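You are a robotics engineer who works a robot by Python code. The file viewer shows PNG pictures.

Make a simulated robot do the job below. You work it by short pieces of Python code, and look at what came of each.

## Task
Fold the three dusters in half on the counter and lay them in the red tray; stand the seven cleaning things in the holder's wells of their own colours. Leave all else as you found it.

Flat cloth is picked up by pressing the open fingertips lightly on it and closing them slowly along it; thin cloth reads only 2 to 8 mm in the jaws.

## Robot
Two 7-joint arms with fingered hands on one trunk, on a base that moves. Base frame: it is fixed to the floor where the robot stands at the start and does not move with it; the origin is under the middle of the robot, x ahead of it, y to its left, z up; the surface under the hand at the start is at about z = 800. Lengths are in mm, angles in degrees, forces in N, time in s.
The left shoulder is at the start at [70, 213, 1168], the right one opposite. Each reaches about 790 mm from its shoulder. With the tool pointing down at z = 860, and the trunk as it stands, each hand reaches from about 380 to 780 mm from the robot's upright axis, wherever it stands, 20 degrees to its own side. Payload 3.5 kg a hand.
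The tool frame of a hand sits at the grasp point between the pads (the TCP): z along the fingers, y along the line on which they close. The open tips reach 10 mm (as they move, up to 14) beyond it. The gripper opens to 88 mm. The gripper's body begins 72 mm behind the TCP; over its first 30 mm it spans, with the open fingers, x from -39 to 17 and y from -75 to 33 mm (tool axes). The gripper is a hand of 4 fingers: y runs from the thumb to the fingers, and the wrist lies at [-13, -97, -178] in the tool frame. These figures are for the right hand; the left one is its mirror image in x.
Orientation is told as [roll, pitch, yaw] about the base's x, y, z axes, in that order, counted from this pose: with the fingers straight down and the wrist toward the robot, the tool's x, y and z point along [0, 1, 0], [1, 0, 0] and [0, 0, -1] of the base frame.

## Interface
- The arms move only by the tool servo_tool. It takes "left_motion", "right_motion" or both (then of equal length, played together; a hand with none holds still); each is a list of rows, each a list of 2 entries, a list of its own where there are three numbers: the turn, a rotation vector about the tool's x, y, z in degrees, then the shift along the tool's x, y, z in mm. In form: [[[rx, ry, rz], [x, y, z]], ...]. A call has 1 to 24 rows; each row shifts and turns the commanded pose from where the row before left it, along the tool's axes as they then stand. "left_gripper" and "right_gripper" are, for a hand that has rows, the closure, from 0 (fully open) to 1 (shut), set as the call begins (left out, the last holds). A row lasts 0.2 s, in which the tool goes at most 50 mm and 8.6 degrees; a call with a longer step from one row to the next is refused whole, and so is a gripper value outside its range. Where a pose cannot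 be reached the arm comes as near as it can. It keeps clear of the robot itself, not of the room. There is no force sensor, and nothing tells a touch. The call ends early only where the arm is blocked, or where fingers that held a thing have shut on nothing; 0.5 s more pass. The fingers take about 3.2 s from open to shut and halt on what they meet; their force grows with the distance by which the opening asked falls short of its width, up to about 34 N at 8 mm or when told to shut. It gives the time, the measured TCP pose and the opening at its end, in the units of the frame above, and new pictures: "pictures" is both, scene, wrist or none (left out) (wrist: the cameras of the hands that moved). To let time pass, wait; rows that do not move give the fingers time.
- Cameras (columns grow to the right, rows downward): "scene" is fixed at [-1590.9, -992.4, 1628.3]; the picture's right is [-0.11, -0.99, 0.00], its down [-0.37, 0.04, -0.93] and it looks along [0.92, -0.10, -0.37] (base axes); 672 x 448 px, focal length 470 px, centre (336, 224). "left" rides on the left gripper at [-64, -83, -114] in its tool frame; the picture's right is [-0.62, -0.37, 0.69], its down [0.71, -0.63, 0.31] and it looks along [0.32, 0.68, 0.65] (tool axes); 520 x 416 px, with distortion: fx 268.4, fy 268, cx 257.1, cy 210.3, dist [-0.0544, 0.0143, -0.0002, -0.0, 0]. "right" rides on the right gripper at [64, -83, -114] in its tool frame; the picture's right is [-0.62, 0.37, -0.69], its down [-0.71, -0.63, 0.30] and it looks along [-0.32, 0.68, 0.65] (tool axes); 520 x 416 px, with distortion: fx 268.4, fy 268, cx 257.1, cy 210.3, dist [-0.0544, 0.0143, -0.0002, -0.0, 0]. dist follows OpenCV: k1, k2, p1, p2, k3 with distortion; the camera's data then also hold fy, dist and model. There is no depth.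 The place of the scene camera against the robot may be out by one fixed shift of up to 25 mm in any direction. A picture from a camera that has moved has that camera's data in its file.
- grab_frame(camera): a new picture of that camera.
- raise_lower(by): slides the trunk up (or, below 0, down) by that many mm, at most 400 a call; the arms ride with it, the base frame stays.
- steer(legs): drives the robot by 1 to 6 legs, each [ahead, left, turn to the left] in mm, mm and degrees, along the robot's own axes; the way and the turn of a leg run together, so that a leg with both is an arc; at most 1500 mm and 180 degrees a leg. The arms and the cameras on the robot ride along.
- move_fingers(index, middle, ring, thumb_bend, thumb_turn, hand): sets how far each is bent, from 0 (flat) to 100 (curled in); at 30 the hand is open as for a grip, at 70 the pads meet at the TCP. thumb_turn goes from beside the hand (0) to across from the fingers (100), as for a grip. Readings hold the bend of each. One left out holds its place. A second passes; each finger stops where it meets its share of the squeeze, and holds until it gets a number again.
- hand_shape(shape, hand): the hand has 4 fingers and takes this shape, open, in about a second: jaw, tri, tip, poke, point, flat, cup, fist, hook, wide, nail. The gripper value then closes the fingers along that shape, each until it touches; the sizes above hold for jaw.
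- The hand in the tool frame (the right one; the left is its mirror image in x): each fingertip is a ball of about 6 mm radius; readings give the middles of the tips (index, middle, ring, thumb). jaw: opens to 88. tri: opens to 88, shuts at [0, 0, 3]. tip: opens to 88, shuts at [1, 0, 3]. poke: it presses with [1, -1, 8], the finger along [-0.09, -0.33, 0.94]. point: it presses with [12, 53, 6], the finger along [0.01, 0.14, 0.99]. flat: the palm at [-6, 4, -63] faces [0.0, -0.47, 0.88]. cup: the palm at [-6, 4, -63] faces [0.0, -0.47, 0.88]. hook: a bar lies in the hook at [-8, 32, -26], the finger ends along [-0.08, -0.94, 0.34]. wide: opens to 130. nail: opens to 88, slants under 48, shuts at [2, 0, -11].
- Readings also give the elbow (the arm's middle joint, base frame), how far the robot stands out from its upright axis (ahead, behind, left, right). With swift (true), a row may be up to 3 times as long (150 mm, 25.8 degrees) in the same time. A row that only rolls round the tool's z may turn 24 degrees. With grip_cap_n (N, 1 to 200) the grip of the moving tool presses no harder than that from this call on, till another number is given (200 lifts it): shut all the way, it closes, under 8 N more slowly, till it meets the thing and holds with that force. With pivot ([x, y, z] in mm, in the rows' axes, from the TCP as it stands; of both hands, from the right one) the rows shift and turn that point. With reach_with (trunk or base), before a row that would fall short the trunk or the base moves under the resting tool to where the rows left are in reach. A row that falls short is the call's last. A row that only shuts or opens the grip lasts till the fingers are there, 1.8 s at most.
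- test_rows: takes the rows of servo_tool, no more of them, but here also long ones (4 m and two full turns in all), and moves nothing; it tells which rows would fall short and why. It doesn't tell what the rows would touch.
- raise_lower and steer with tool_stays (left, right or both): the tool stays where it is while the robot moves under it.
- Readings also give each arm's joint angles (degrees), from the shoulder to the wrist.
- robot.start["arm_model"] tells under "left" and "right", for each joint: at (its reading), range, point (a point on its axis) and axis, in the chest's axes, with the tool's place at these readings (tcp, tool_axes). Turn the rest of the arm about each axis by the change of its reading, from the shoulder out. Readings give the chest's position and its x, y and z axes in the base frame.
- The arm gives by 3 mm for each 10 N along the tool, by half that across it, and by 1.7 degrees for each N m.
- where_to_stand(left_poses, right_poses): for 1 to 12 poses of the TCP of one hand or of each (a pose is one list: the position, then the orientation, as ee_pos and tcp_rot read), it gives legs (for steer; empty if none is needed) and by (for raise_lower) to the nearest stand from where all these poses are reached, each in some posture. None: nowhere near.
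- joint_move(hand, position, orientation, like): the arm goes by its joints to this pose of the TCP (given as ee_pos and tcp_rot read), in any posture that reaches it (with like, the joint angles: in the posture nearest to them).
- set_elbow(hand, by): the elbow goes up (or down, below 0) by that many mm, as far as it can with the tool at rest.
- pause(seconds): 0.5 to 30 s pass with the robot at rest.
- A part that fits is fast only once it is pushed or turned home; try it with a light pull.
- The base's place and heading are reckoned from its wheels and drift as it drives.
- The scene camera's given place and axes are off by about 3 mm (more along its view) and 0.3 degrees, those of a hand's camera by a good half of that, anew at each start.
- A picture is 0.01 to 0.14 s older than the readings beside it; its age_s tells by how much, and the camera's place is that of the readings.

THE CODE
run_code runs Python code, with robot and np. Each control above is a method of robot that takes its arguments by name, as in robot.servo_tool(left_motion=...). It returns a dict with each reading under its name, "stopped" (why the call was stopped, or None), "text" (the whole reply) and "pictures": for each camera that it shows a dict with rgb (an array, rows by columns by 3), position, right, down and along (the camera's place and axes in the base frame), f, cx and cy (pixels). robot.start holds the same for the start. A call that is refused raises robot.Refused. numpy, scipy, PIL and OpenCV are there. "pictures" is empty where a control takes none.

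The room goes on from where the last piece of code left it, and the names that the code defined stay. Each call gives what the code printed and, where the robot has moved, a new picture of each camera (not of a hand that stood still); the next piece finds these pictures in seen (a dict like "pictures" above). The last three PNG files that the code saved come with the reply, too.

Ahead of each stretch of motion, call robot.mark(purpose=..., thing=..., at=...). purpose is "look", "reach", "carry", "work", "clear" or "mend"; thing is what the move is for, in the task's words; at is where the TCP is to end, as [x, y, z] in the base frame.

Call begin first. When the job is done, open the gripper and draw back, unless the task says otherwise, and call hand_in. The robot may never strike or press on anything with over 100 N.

Request:
begin()

```text
The code runs in /workdir/runs/start0.
t: 0.0
left_ee_pos: [541.3, -104.5, 1068.3]
left_tcp_rot: [0.0, 0.5, -0.2]
left_width: 87.6
left_shape: jaw
left_bend: [30.0, 30.0, 30.0, 30.0, 97.0]
left_fingertips: [[-4.8, 49.2, 1.9], [8.5, 50.0, 3.5], [23.8, 49.5, 0.4], [0.7, -49.9, 0.8]]
left_joint angles: [131.1, -16.0, 60.3, 71.4, 61.3, -13.5, -0.2]
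left_elbow: [288.1, 107.1, 1338.9]
right_ee_pos: [211.1, -641.4, 962.9]
right_tcp_rot: [0.5, -0.1, -0.2]
right_width: 87.6
right_shape: jaw
right_bend: [30.0, 30.0, 30.0, 30.0, 97.0]
right_fingertips: [[5.3, 49.2, 2.1], [-8.3, 50.1, 3.5], [-22.3, 49.6, 0.3], [0.3, -50.6, 1.2]]
right_joint angles: [156.2, 52.2, -94.3, 85.5, -72.1, -18.8, -51.0]
right_elbow: [132.0, -464.1, 1313.2]
trunk travel left (down, up): [-731.0, 109.0]
robot x, y, heading: [0.0, 1.4, 0.1]
stands out: [610.0, 260.0, 280.0, 710.0]
chest position: [2.4, -3.2, 1167.9]
chest axes: [[1.0, 0.0, -0.0022], [0.0, 1.0, 0.0028], [0.0022, -0.0028, 1.0]]
at 0 s; pictures: scene, right, left
```

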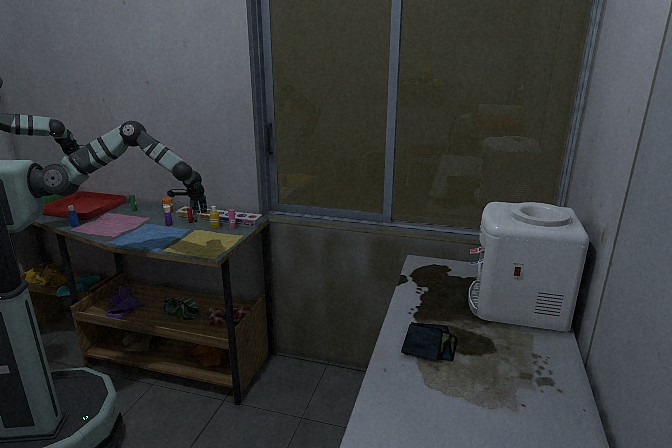

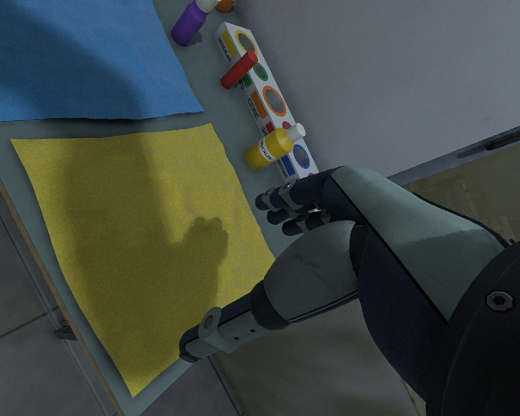

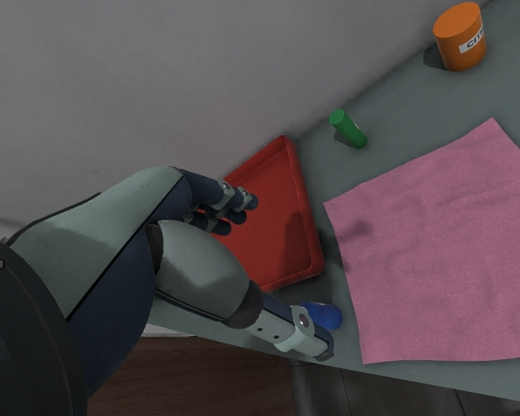

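```python
import numpy as np, cv2
from PIL import Image
S=robot.start
print(S.keys())
for k,v in S['pictures'].items():
    print(k,{a:(b if a!='rgb' else b.shape) for a,b in v.items()})
print(S['arm_model'])
def up(img,box,s,name,gamma=0.7):
    x0,y0,x1,y1=box
    c=img[y0:y1,x0:x1].astype(np.float32)/255
    c=(c**gamma*255).astype(np.uint8)
    c=cv2.resize(c,None,fx=s,fy=s,interpolation=cv2.INTER_CUBIC)
    Image.fromarray(c).save(name)
up(S['pictures']['scene']['rgb'],(20,160,290,280),5,'a.png')
up(S['pictures']['right']['rgb'],(0,0,520,416),2,'b.png')
up(S['pictures']['left']['rgb'],(0,0,520,416),2,'c.png')
```

```text
dict_keys(['stopped', 'text', 't', 'left_ee_pos', 'left_tcp_rot', 'left_width', 'left_shape', 'left_bend', 'left_fingertips', 'left_joint angles', 'left_elbow', 'right_ee_pos', 'right_tcp_rot', 'right_width', 'right_shape', 'right_bend', 'right_fingertips', 'right_joint angles', 'right_elbow', 'trunk travel left (down, up)', 'robot x, y, heading', 'stands out', 'chest position', 'chest axes', 'pictures', 'arm_model'])
scene {'position': array([-1590.9,  -992.4,  1628.3]), 'right': array([-0.1114, -0.9938,  0.    ]), 'down': array([-0.3673,  0.0412, -0.9292]), 'along': array([ 0.9234, -0.1036, -0.3696]), 'f': 470.0, 'cx': 336.0, 'cy': 224.0, 'age_s': 0.029, 'rgb': (448, 672, 3)}
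right {'position': array([ 128.3, -578.5, 1077.8]), 'right': array([ 0.3647, -0.6273,  0.6882]), 'down': array([-0.6323, -0.7093, -0.3116]), 'along': array([ 0.6835, -0.3215, -0.6553]), 'f': 268.4, 'cx': 257.1, 'cy': 210.3, 'fy': 268.0, 'dist': array([-0.0544,  0.0143, -0.0002, -0.    ,  0.    ]), 'model': 'radial', 'age_s': 0.023, 'rgb': (416, 520, 3)}
left {'position': array([ 458.9, -167.9, 1185. ]), 'right': array([-0.3761, -0.6188, -0.6896]), 'down': array([-0.6291,  0.717 , -0.3002]), 'along': array([ 0.6803,  0.3209, -0.659 ]), 'f': 268.4, 'cx': 257.1, 'cy': 210.3, 'fy': 268.0, 'dist': array([-0.0544,  0.0143, -0.0002, -0.    ,  0.    ]), 'model': 'radial', 'age_s': 0.014, 'rgb': (416, 520, 3)}
{'left': {'at': [131.14, -16.05, 60.32, 71.44, 61.35, -13.54, -0.19], 'range': [[-66.0, 170.0], [-23.0, 147.0], [-147.0, 147.0], [2.0, 144.0], [-84.0, 84.0], [-115.0, 115.0], [-172.0, 172.0]], 'point': [[67.5, 148.7, -0.1], [67.5, 216.2, -0.3], [131.4, 191.8, 55.9], [284.9, 110.9, 171.7], [384.9, -84.0, 127.7], [440.6, -84.4, 81.6], [473.5, -84.8, 37.5]], 'axis': [[0.0, -1.0, 0.0028], [-0.6595, 0.0021, 0.7517], [-0.7224, 0.2746, -0.6346], [0.6759, 0.4743, -0.5641], [0.6384, 0.0059, 0.7697], [-0.0008, -1.0, 0.0083], [-0.5989, 0.0071, 0.8008]], 'slides': [False, False, False, False, False, False, False], 'tcp': [536.8, -98.5, -96.5], 'tool_axes': [[0.0035, 1.0, -0.0063], [1.0, -0.0035, -0.0036], [-0.0036, -0.0063, -1.0]]}, 'right': {'at': [156.15, 52.24, -94.29, 85.46, -72.15, -18.83, -50.99], 'range': [[-66.0, 170.0], [-23.0, 147.0], [-147.0, 147.0], [2.0, 144.0], [-84.0, 84.0], [-115.0, 115.0], [-172.0, 172.0]], 'point': [[67.5, -142.1, 0.7], [67.5, -209.6, 0.9], [89.3, -279.5, 50.7], [129.0, -460.2, 147.0], [56.1, -630.7, 22.3], [109.2, -648.8, -23.3], [142.6, -648.8, -67.1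]], 'axis': [[0.0, -1.0, 0.0028], [0.9155, -0.0011, -0.4023], [0.2463, -0.789, 0.5628], [0.8892, -0.0471, -0.4551], [-0.2761, 0.7381, -0.6157], [-0.6199, -0.6263, -0.4728], [0.6061, 0.0005, -0.7954]], 'slides': [False, False, False, False, False, False, False], 'tcp': [207.1, -636.0, -200.6], 'tool_axes': [[0.003, 1.0, 0.0029], [1.0, -0.003, 0.0054], [0.0054, 0.0029, -1.0]]}}
at 0 s; pictures: a.png, b.png, c.png
```

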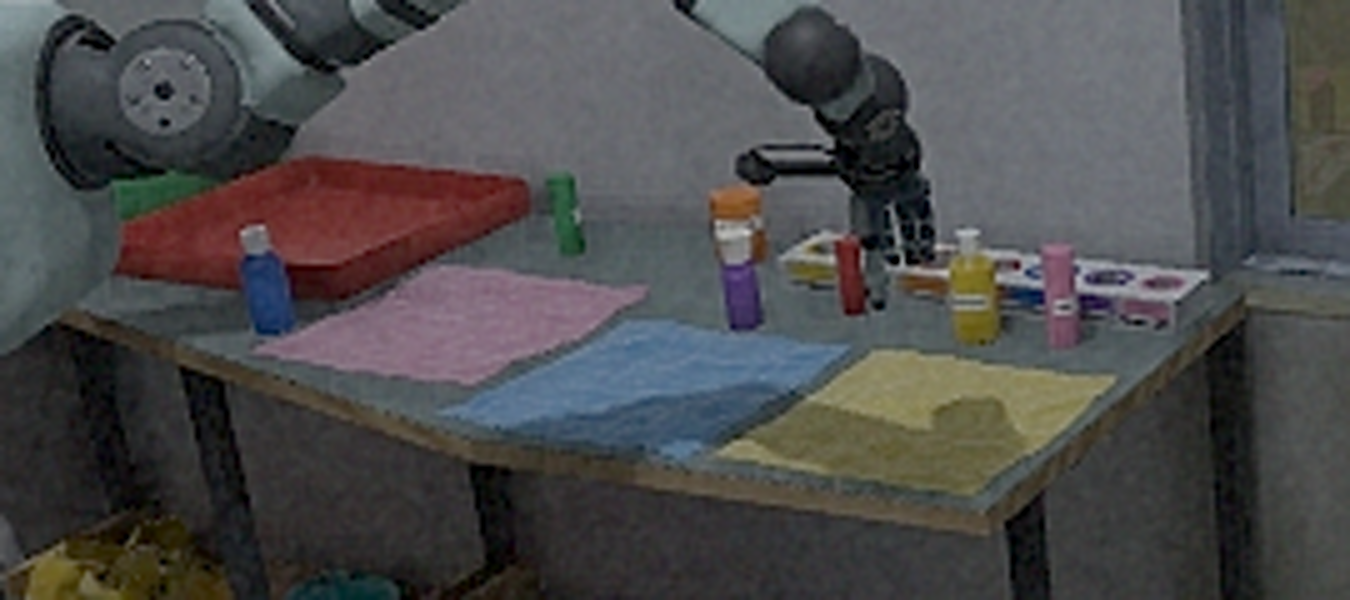

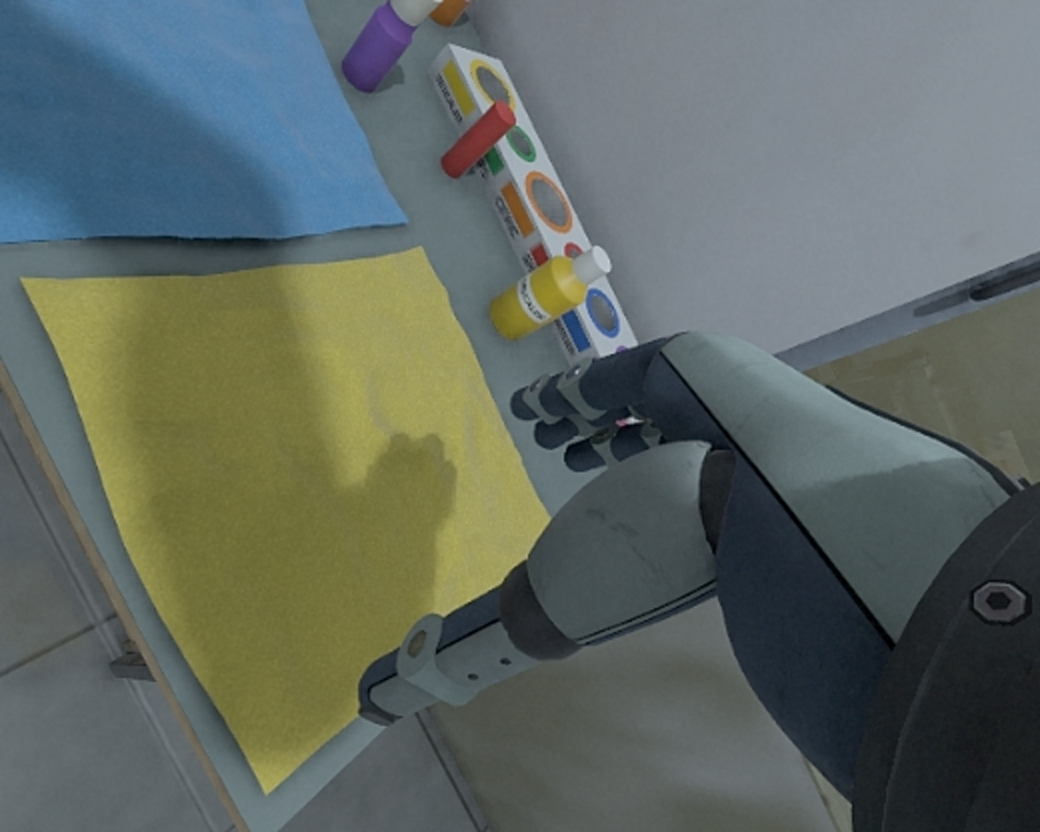

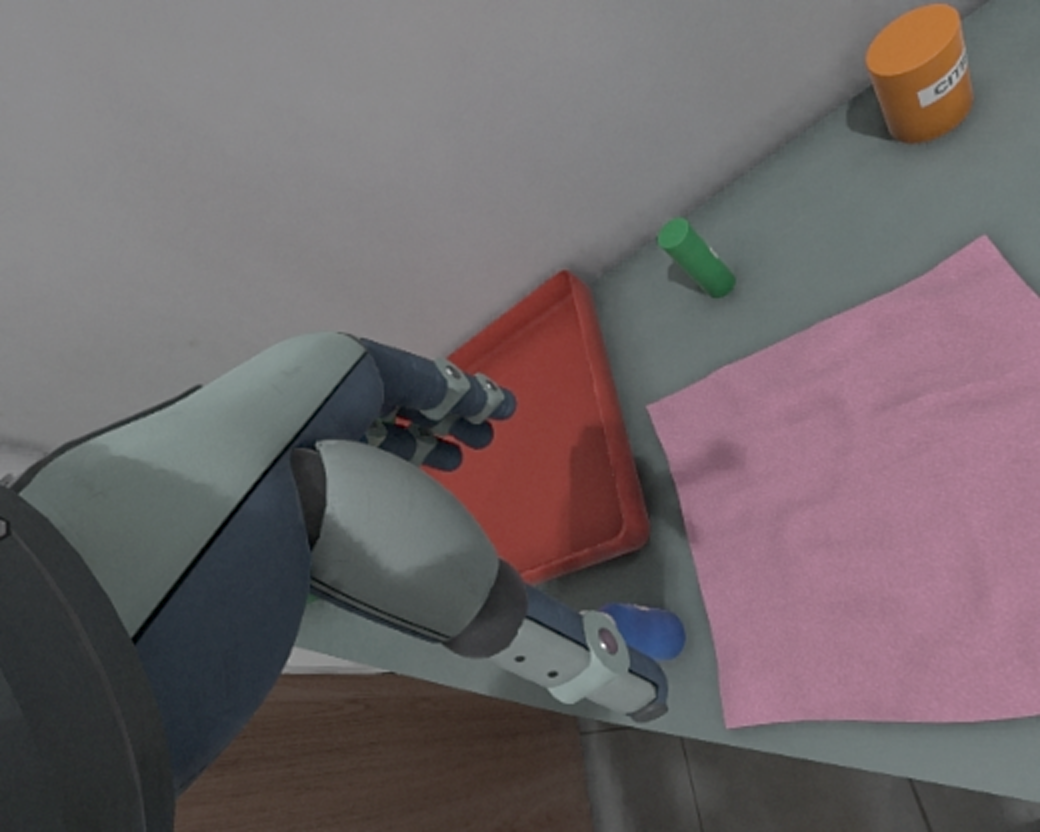

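```python
from scipy.spatial.transform import Rotation as Rot
def ray(c,u,v):
    if 'dist' in c:
        K=np.array([[c['f'],0,c['cx']],[0,c['fy'],c['cy']],[0,0,1]])
        p=cv2.undistortPoints(np.array([[[u,v]]],float),K,np.array(c['dist']))[0,0]
    else:
        p=[(u-c['cx'])/c['f'],(v-c['cy'])/c['f']]
    d=p[0]*np.array(c['right'])+p[1]*np.array(c['down'])+np.array(c['along'])
    return np.array(c['position'],float),d/np.linalg.norm(d)
def onz(c,u,v,z=800):
    o,d=ray(c,u,v); return o+d*(z-o[2])/d[2]
def proj(c,P):
    P=np.asarray(P,float); q=P-np.array(c['position'])
    x=q@np.array(c['right']);y=q@np.array(c['down']);z=q@np.array(c['along'])
    z=np.where(z>1,z,np.nan)
    x=x/z;y=y/z
    if 'dist' in c:
        k1,k2,p1,p2,k3=c['dist'];r2=x*x+y*y
        r2=np.where(r2<3,r2,np.nan)
        f=1+k1*r2+k2*r2*r2+k3*r2**3
        x,y=x*f+2*p1*x*y+p2*(r2+2*x*x),y*f+p1*(r2+2*y*y)+2*p2*x*y
        return np.stack([x*c['f']+c['cx'],y*c['fy']+c['cy']],-1)
    return np.stack([x*c['f']+c['cx'],y*c['f']+c['cy']],-1)
def tri(obs):
    A=np.zeros((3,3));b=np.zeros(3)
    rs=[ray(*o) for o in obs]
    for o,d in rs:
        M=np.eye(3)-np.outer(d,d);A+=M;b+=M@o
    P=np.linalg.solve(A,b)
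    return P,[round(float(np.linalg.norm(np.cross(P-o,d))),1) for o,d in rs]
def ortho(c,xr,yr,z=800,s=1.0,name=None,gamma=0.7,grid=50):
    # image: up = +x, left = +y
    xs=np.arange(xr[1],xr[0],-1/s); ys=np.arange(yr[1],yr[0],-1/s)
    Y,X=np.meshgrid(ys,xs)
    uv=proj(c,np.stack([X,Y,np.full_like(X,z)],-1)); uv=np.nan_to_num(uv,nan=-100).astype(np.float32)
    im=cv2.remap(c['rgb'],uv[...,0],uv[...,1],cv2.INTER_CUBIC)
    im=((im/255.)**gamma*255).astype(np.uint8)
    if grid:
        ov=im.copy()
        for x in range(int(np.ceil(xr[0]/grid))*grid,int(xr[1]),grid):
            r=int((xr[1]-x)*s); cv2.line(ov,(0,r),(im.shape[1],r),(255,255,255),1)
        for y in range(int(np.ceil(yr[0]/grid))*grid,int(yr[1]),grid):
            cc=int((yr[1]-y)*s); cv2.line(ov,(cc,0),(cc,im.shape[0]),(255,255,255),1)
        im=cv2.addWeighted(im,0.75,ov,0.25,0)
        for x in range(int(np.ceil(xr[0]/grid))*grid,int(xr[1]),grid):
            r=int((xr[1]-x)*s); cv2.putText(im,str(x),(0,r),0,0.4,(255,255,0),1)
        for y in range(int(np.ceil(yr[0]/grid))*grid,int(yr[1]),grid):
            cc=int((yr[1]-y)*s); cv2.putText(im,str(y),(cc-12,12),0,0.35,(255,255,0),1)
    if name: Image.fromarray(im).save(name)
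    return im
P0=S['pictures']
for k,n in zip(['scene','right','left'],'abc'):
    ortho(P0[k],(-100,1100),(-950,550),800,0.8,n+'.png',grid=100)
```

```text
at 0 s; pictures: a.png, b.png, c.png
```

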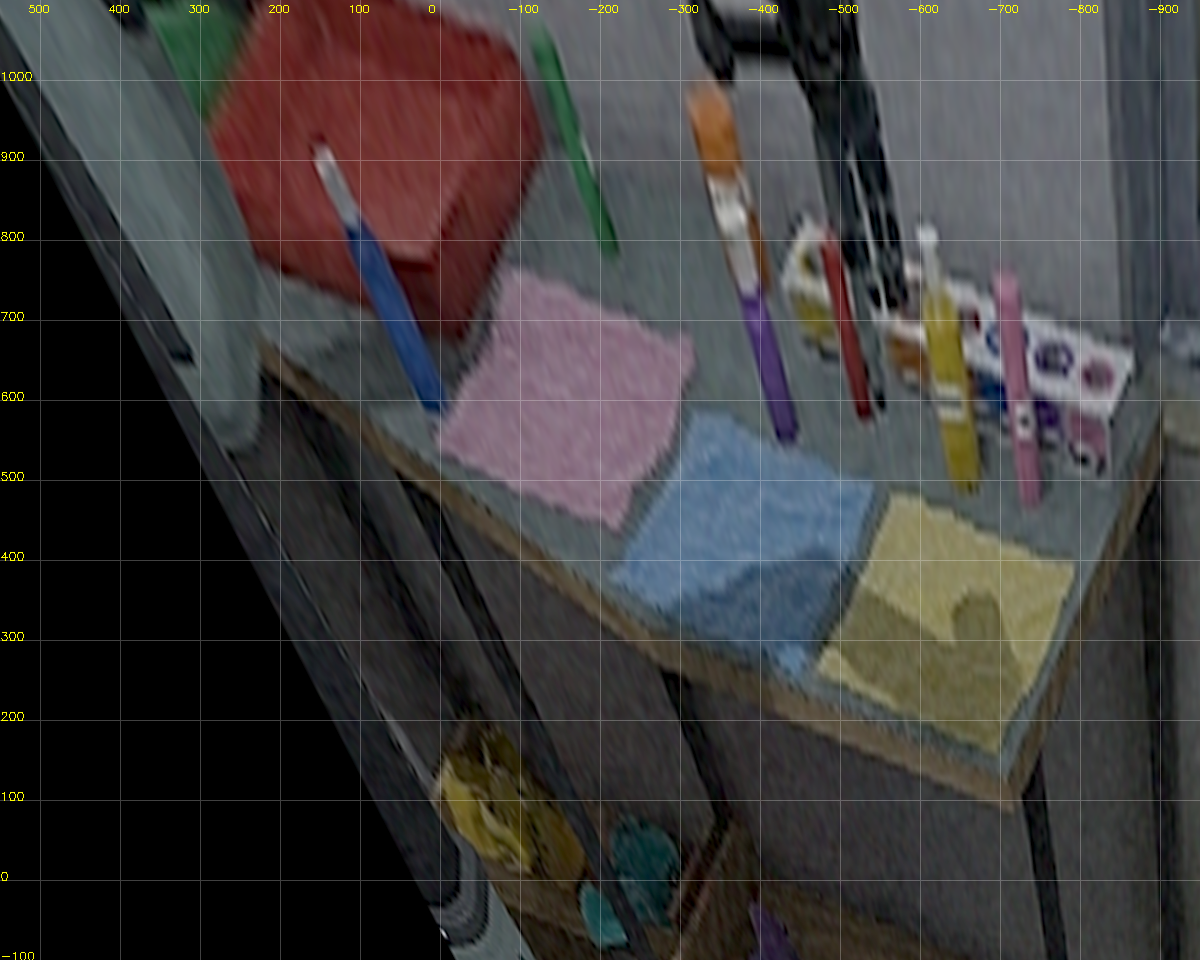

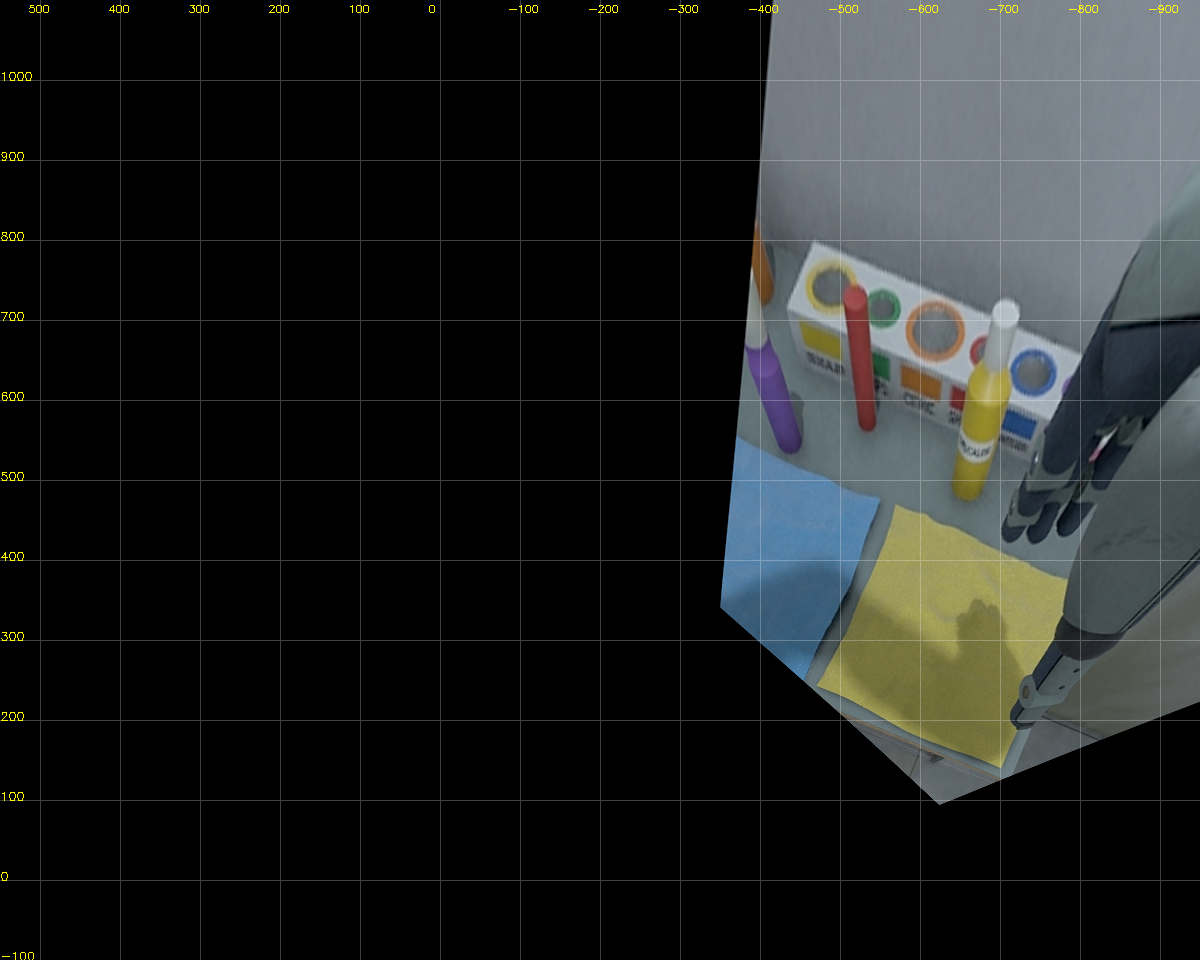

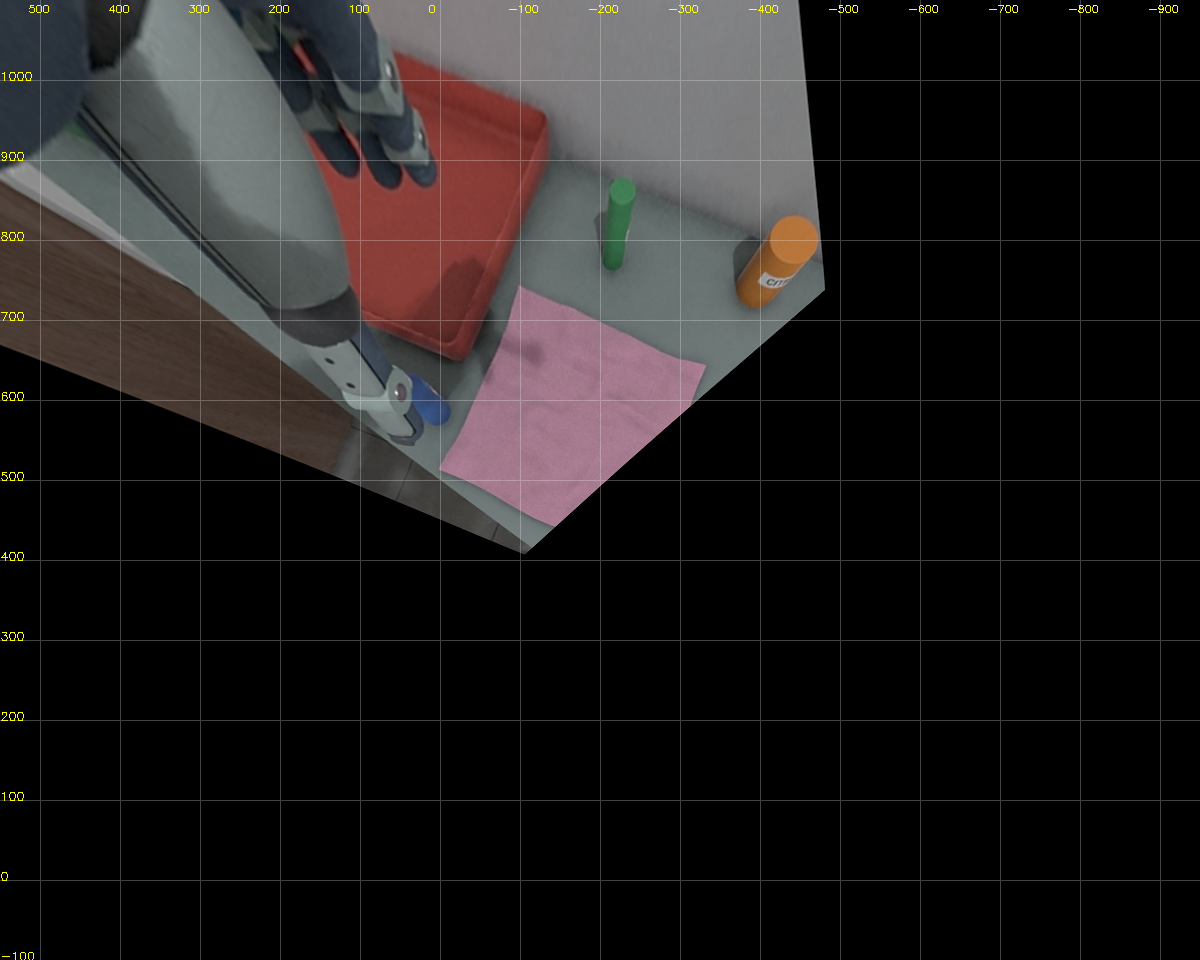

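```python
fr=[robot.grab_frame(camera='scene') for i in range(8)]
print(fr[0].keys())
sc=dict(fr[0]['pictures']['scene']); sc['rgb']=np.mean([f['pictures']['scene']['rgb'].astype(float) for f in fr],0).astype(np.uint8)
SC0=sc
def upg(img,box,s,name,gamma=0.6,step=10):
    x0,y0,x1,y1=box
    c=img[y0:y1,x0:x1].astype(np.float32)/255
    c=(c**gamma*255).astype(np.uint8)
    c=cv2.resize(c,None,fx=s,fy=s,interpolation=cv2.INTER_CUBIC)
    for x in range((x0//step+1)*step,x1,step):
        X=int((x-x0+0.5)*s); cv2.line(c,(X,0),(X,8),(255,255,0),1); cv2.putText(c,str(x),(X-12,20),0,0.4,(255,255,0),1)
    for y in range((y0//step+1)*step,y1,step):
        Y=int((y-y0+0.5)*s); cv2.line(c,(0,Y),(8,Y),(255,255,0),1); cv2.putText(c,str(y),(10,Y+4),0,0.4,(255,255,0),1)
    if name: Image.fromarray(c).save(name)
    return c
upg(sc['rgb'],(25,175,165,255),9,'a.png')
upg(sc['rgb'],(140,180,280,270),9,'b.png')
upg(sc['rgb'],(0,180,330,448),3.5,'c.png',0.5,20)
```

```text
dict_keys(['stopped', 'text', 'taken', 'pictures'])
at 0 s; pictures: a.png, b.png, c.png
```

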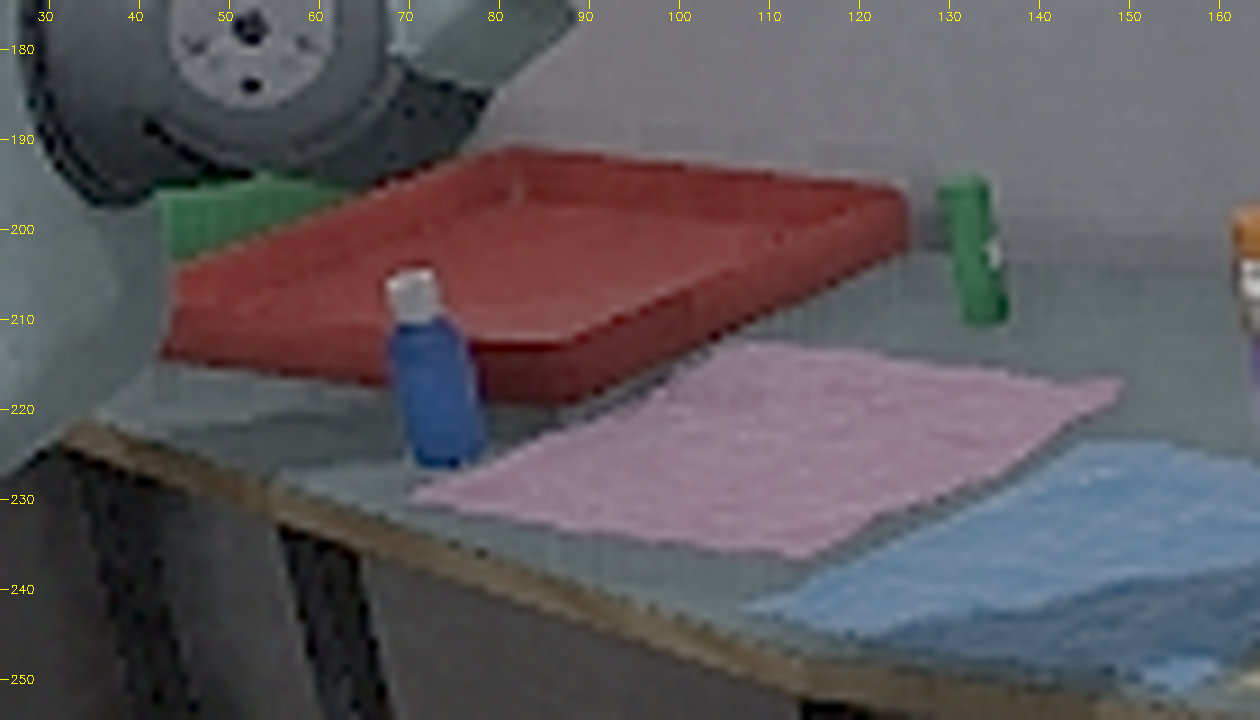

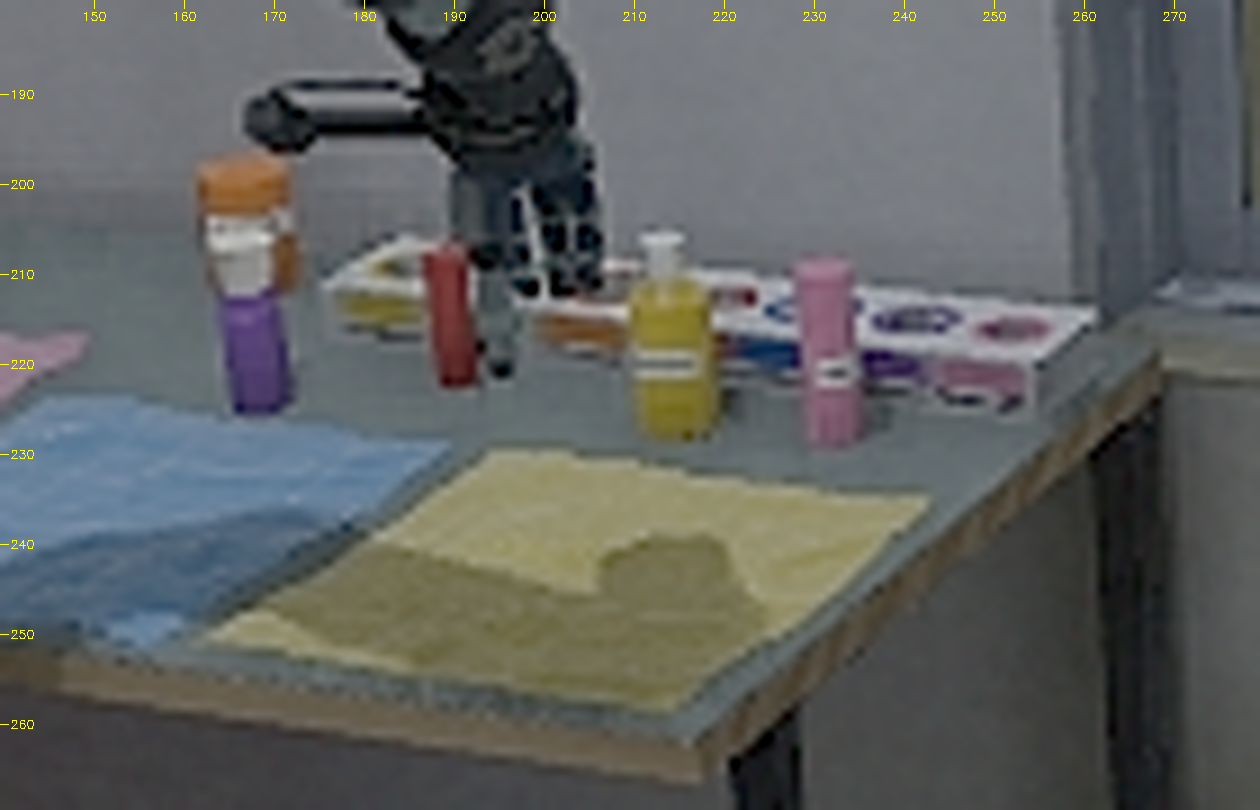

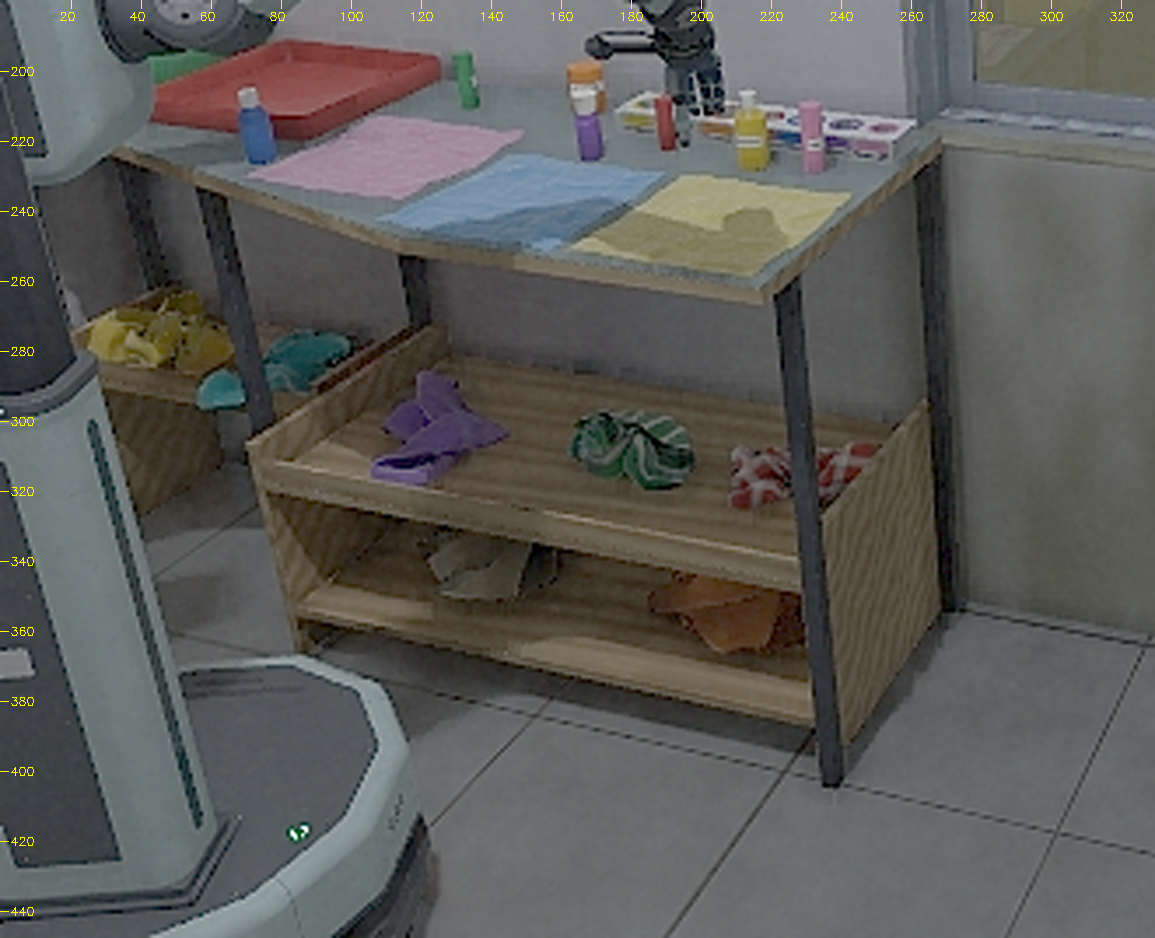

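```python
np.set_printoptions(precision=1,suppress=True)
TH=-22.5
def Rz(a): return Rot.from_euler('z',a,degrees=True).as_matrix()
RC=Rz(TH)
def toC(P): return np.asarray(P,float)@RC
def toB(Q): return np.asarray(Q,float)@RC.T
print('tray rim scene')
for z in (835,):
  for p in [(82,191),(125.5,196),(87.5,213),(43,205.5)]: print(p,toC(onz(sc,*p,z)))
print('tray bottom',[toC(onz(sc,*p,800)) for p in [(87.5,219.5),(125.5,202),(43,214)]])
L=P0['left'];R=P0['right']
print('tray left cam',[toC(onz(L,p[0]/2,p[1]/2,835)) for p in [(568,270),(648,545),(530,585),(450,357)]])
print('pink',[toC(onz(L,p[0]/2,p[1]/2,803)) for p in [(647,407),(986,235),(728,728)]],[toC(onz(sc,*p,803)) for p in [(105,212.5),(149.5,217),(70,229.7),(114,236.5)]])
print('yellow',[toC(onz(R,p[0]/2,p[1]/2,803)) for p in [(21,277),(422,247),(267,795)]],[toC(onz(sc,*p,803)) for p in [(162,250.5),(194,229.5),(214,258),(243,235)]])
print('blue',[toC(onz(R,p[0]/2,p[1]/2,803)) for p in [(407,224)]],[toC(onz(sc,*p,803)) for p in [(189.5,228.5),(146,223.5),(107,242),(156,251.5)]])
print('floor',[toC(onz(sc,*p,0)) for p in [(237,404),(271,354),(86,366),(42,326),(66,313)]])
print('counter front',[toC(onz(sc,*p,800)) for p in [(217,262),(145,253),(112,247),(35,222),(269,218)]])
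print('front L',[toC(onz(L,p[0]/2,p[1]/2,800)) for p in [(1039,802),(700,742),(400,675),(300,650)]])
print('wall L',[toC(onz(L,p[0]/2,p[1]/2,800)) for p in [(600,275),(800,135),(985,5)]])
print('front R',[toC(onz(R,p[0]/2,p[1]/2,800)) for p in [(0,360),(130,620),(245,828),(290,820),(385,730)]])
```

```text
tray rim scene
(82, 191) [911.2 518.  835. ]
(125.5, 196) [903.5 226.5 835. ]
(87.5, 213) [630.4 225.9 835. ]
(43, 205.5) [658.  524.5 835. ]
tray bottom [array([631.1, 234.8, 800. ]), array([904.2, 233.9, 800. ]), array([632.2, 507.7, 800. ])]
tray left cam [array([888.4, 219.4, 835. ]), array([596.1, 205.1, 835. ]), array([596.4, 322.3, 835. ]), array([889.9, 404. , 835. ])]
pink [array([720.4, 191.6, 803. ]), array([718.6, -60.2, 803. ]), array([473.7, 195.8, 803. ])] [array([730.4, 216.9, 803. ]), array([737.9, -40. , 803. ]), array([495. , 208.2, 803. ]), array([484.5, -42.3, 803. ])]
yellow [array([ 404.8, -343. ,  803. ]), array([ 649. , -349.2,  803. ]), array([ 397.6, -593.2,  803. ])] [array([ 416. , -337.4,  803. ]), array([ 655.7, -339.7,  803. ]), array([ 412.1, -581.7,  803. ]), array([ 659.4, -586.4,  803. ])]
blue [array([ 645.2, -329.4,  803. ])] [array([ 660.7, -313. ,  803. ]), array([658.6, -78.9, 803. ]), array([425.4, -55.4, 803. ]), array([ 400.6, -319.5,  803. ])]
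floor [array([ 477.4, -581.2,    0. ]), array([ 874.9, -584.5,    0. ]), array([507.2, 321.5,   0. ]), array([740.4, 858.4,   0. ]), array([898.2, 832.8,   0. ])]
counter front [array([ 388.4, -608.1,  800. ]), array([ 380.8, -280.5,  800. ]), array([ 393. , -107.7,  800. ]), array([533.3, 452.9, 800. ]), array([ 896. , -608.9,  800. ])]
front L [array([427.8,  53.3, 800. ]), array([467.2, 219.4, 800. ]), array([557.4, 558.1, 800. ]), array([622.5, 799.5, 800. ])]
wall L [array([892.1, 203.4, 800. ]), array([891.6,  -8.6, 800. ]), array([ 891.8, -143.4,  800. ])]
front R [array([ 385.7, -377. ,  800. ]), array([ 385. , -497.3,  800. ]), array([ 385.5, -598.9,  800. ]), array([ 401.3, -610.5,  800. ]), array([ 458. , -611.1,  800. ])]
at 0 s; pictures: none, as the robot has not moved
```

```python
R0=np.array([[0,1,0],[1,0,0],[0,0,-1.]]).T
def rpy2R(r): return Rot.from_euler('xyz',r,degrees=True).as_matrix()@R0
def R2rpy(R): return Rot.from_matrix(R@R0.T).as_euler('xyz',degrees=True)
def ori(yaw=0,fwd=0,side=0):
    # counter frame; fwd>0: fingers lean away from robot; side>0: fingers lean to the left
    return Rz(yaw)@Rot.from_euler('y',-fwd,degrees=True).as_matrix()@Rot.from_euler('x',side,degrees=True).as_matrix()@R0
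ST={'r':S}
CMD={}
def meas(h,r=None):
    r=r or ST['r']
    return toC(r[h+'_ee_pos']),RC.T@rpy2R(r[h+'_tcp_rot'])
def sync(hs=('left','right')):
    for h in hs: CMD[h]=meas(h)
sync()
LOG=[]
def upd(r):
    n=dict(ST['r']); n.update(r); ST['r']=n
    if r.get('stopped'): print('STOPPED',r['stopped'])
    for k,c in r.get('pictures',{}).items(): LOG.append((k,c))
    return r
def show(hs=('left','right'),tips=False):
    r=ST['r']
    for h in hs:
        p,Rm=meas(h)
        print(h,'pos',p,'rpy',R2rpy(Rm),'err',p-CMD[h][0],'w',r[h+'_width'],'bend',r[h+'_bend'],'q',np.round(r[h+'_joint angles']))
        if tips: print('   tips',r[h+'_fingertips'])
def base():
    x,y,hd=ST['r']['robot x, y, heading']; q=toC([x,y,0]); return q[0],q[1],hd-TH
def drive(u,v,hd=0,**kw):
    u0,v0,h0=base(); d=Rz(h0).T@np.array([u-u0,v-v0,0]); th=np.radians(hd-h0)
    if abs(th)>1e-4:
        V=np.array([[np.sin(th),-(1-np.cos(th))],[1-np.cos(th),np.sin(th)]])/th
        d=np.linalg.solve(V,d[:2])
    r=upd(robot.steer(legs=[[float(d[0]),float(d[1]),float(np.degrees(th))]],**kw)); sync(); print('base',np.round(base(),1)); return r
def rows_from(h,poses):
    p,Rm=CMD[h]; out=[]
    for q,Q in poses:
        out.append([[float(a) for a in Rot.from_matrix(Rm.T@Q).as_rotvec(degrees=True)],[float(a) for a in Rm.T@(np.asarray(q)-p)]])
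        p,Rm=np.asarray(q,float),Q
    return out
def slerp(A,B,t): return A@Rot.from_rotvec(Rot.from_matrix(A.T@B).as_rotvec()*t).as_matrix()
def dense(start,wps,blend=40):
    # polyline with rounded corners -> dense list of poses
    W=[start]+[(np.asarray(p,float),Q) for p,Q in wps]
    def lerp(a,b,t): return (a[0]+(b[0]-a[0])*t,slerp(a[1],b[1],t))
    out=[W[0]];cur=W[0]
    for i in range(1,len(W)):
        if i<len(W)-1 and blend>0:
            l0=np.linalg.norm(W[i][0]-W[i-1][0])+1e-6;l1=np.linalg.norm(W[i+1][0]-W[i][0])+1e-6
            b=min(blend,l0*0.5,l1*0.5)
            a=lerp(W[i],W[i-1],b/l0);c=lerp(W[i],W[i+1],b/l1)
            out+=[lerp(cur,a,t) for t in np.linspace(0,1,21)[1:]]
            out+=[lerp(lerp(a,W[i],t),lerp(W[i],c,t),t) for t in np.linspace(0,1,11)[1:]]
            cur=c
        else:
            out+=[lerp(cur,W[i],t) for t in np.linspace(0,1,21)[1:]];cur=W[i]
    return out
def cost(D,v,w):
    return np.concatenate([[0],np.cumsum([max(np.linalg.norm(b[0]-a[0])/v,np.degrees(Rot.from_matrix(a[1].T@b[1]).magnitude())/w,1e-6) for a,b in zip(D,D[1:])])])
def prof(n):
    s=np.ones(n)
    if n>=4: s[0]=0.5;s[-1]=0.4;s[-2]=0.8
    return s
def sample(D,C,n):
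    s=np.cumsum(prof(n)); s=s/s[-1]*C[-1]; out=[]
    for x in s:
        i=min(max(np.searchsorted(C,x),1),len(C)-1); t=(x-C[i-1])/(C[i]-C[i-1])
        out.append((D[i-1][0]+(D[i][0]-D[i-1][0])*t,slerp(D[i-1][1],D[i][1],t)))
    return out
def plan(left=None,right=None,v=45,w=8,blend=40,n=None):
    W={h:x for h,x in (('left',left),('right',right)) if x is not None}
    D={h:dense(CMD[h],x,blend) for h,x in W.items()}; C={h:cost(D[h],v,w) for h in D}
    m=max(c[-1] for c in C.values()); k=1
    while prof(k).sum()<m: k+=1
    k=max(k,n or 1)
    return {h:sample(D[h],C[h],k) for h in D}
def test(P):
    n=len(next(iter(P.values()))); idx=np.unique(np.linspace(0,n-1,min(n,24)).round().astype(int))
    r=robot.test_rows(**{h+'_motion':rows_from(h,[P[h][i] for i in idx]) for h in P}); print(n,'rows:',r['text']); return r
def run(P,lg=None,rg=None,pictures=None,**kw):
    n=len(next(iter(P.values()))); i=0
    while i<n:
        k=min(24,n-i); a={h+'_motion':rows_from(h,P[h][i:i+k]) for h in P}
        if i==0:
            if lg is not None: a['left_gripper']=lg
            if rg is not None: a['right_gripper']=rg
        if pictures and i+k>=n: a['pictures']=pictures
        r=upd(robot.servo_tool(**a,**kw))
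        for h in P: CMD[h]=P[h][i+k-1]
        if r['stopped']:
            sync(list(P)); print(r['text']); raise RuntimeError('stopped')
        i+=k
    return r
def mark(p,t,at): robot.mark(purpose=p,thing=t,at=[float(round(x,1)) for x in toB(at)])
def camC(c):
    d=dict(c)
    for k in ('position','right','down','along'): d[k]=toC(c[k])
    return d
print('other table',[toC(onz(sc,*p,750)) for p in [(407,255),(342,447)]])
mark('reach','pink duster',[700,67,810])
r=drive(60,67,0); print(r['text']); show()
```

```text
other table [array([  767.4, -1310.1,   750. ]), array([ -301.3, -1312.4,   750. ])]
base [57.  64.   0.2]
t: 2.8
left_ee_pos: [542.2, -267.6, 1068.3]
left_tcp_rot: [0.0, 0.5, -22.6]
left_width: 87.6
left_shape: jaw
left_bend: [30.0, 30.0, 30.0, 30.0, 97.0]
left_fingertips: [[-4.8, 49.2, 1.9], [8.5, 50.0, 3.5], [23.8, 49.5, 0.4], [0.7, -49.9, 0.8]]
left_joint angles: [124.3, -13.7, 71.0, 67.7, 71.7, -4.8, -7.5]
left_elbow: [409.0, 26.0, 1319.1]
right_ee_pos: [32.0, -638.3, 962.9]
right_tcp_rot: [0.5, 0.0, -22.6]
right_width: 87.6
right_shape: jaw
right_bend: [30.0, 30.0, 30.0, 30.0, 97.0]
right_fingertips: [[5.3, 49.2, 2.1], [-8.3, 50.1, 3.5], [-22.3, 49.6, 0.3], [0.3, -50.6, 1.2]]
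right_joint angles: [156.1, 52.3, -94.1, 85.4, -72.1, -18.9, -50.9]
right_elbow: [26.1, -444.2, 1314.1]
trunk travel left (down, up): [-732.0, 108.0]
robot x, y, heading: [77.2, 37.3, -22.3]
stands out: [610.0, 260.0, 270.0, 710.0]
chest position: [82.6, 31.4, 1168.7]
chest axes: [[0.9242, -0.3818, -0.0026], [0.3819, 0.9242, 0.0025], [0.0015, -0.0033, 1.0]]
left pos [ 603.3  -39.7 1068.3] rpy [ 0.   0.5 -0.1] err [0. 0. 0.] w 87.6 bend [30.0, 30.0, 30.0, 30.0, 97.0] q [124. -14.  71.  68.  72.  -5.  -8.]
right pos [ 273.8 -577.5  962.9] rpy [ 0.5 -0.  -0.1] err [0. 0. 0.] w 87.6 bend [30.0, 30.0, 30.0, 30.0, 97.0] q [156.  52. -94.  85. -72. -19. -51.]
at 3 s; pictures: scene, right, left
```

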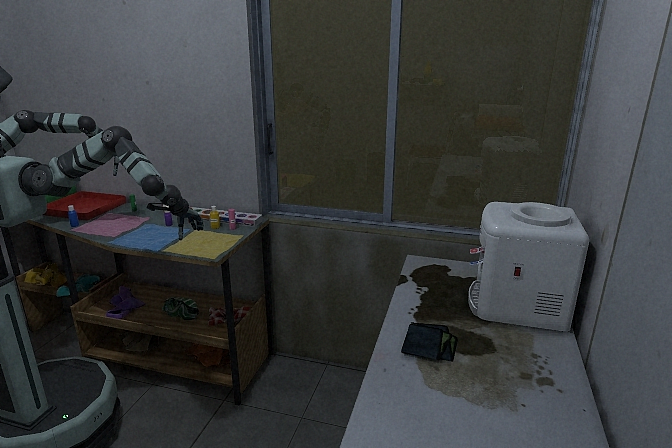

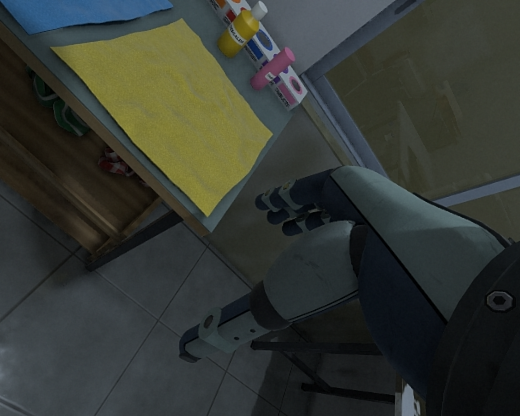

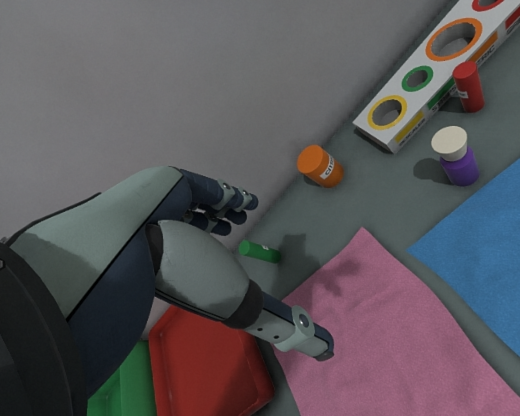

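```python
V0={k:camC(v) for k,v in P0.items()}
V1={k:camC(v) for k,v in seen.items()}
ortho(V1['right'],(330,930),(-700,-50),802,1.6,'a.png',gamma=0.55)
ortho(V1['left'],(430,930),(-400,400),802,1.5,'b.png')
ortho(V0['right'],(330,930),(-700,-50),802,1.6,'c.png')
print('yNL',tri([(V0['right'],10.5,138.5),(V1['right'],51,47.5)]))
print('yFL',tri([(V0['right'],211,123.5),(V1['right'],181,19)]))
print('yNR',tri([(V0['right'],133.5,397.5),(V1['right'],208,217.5)]))
print('pFR',tri([(V0['left'],493,117.5),(V1['left'],362,226.5)]))
```

```text
yNL (array([ 404.1, -344.3,  805.8]), [0.2, 0.2])
yFL (array([ 655.4, -344.7,  797.5]), [1.7, 1.7])
yNR (array([ 396.8, -591.6,  806.7]), [0.1, 0.1])
pFR (array([710. , -56.8, 818.8]), [0.8, 0.8])
at 3 s; pictures: a.png, b.png, c.png
```

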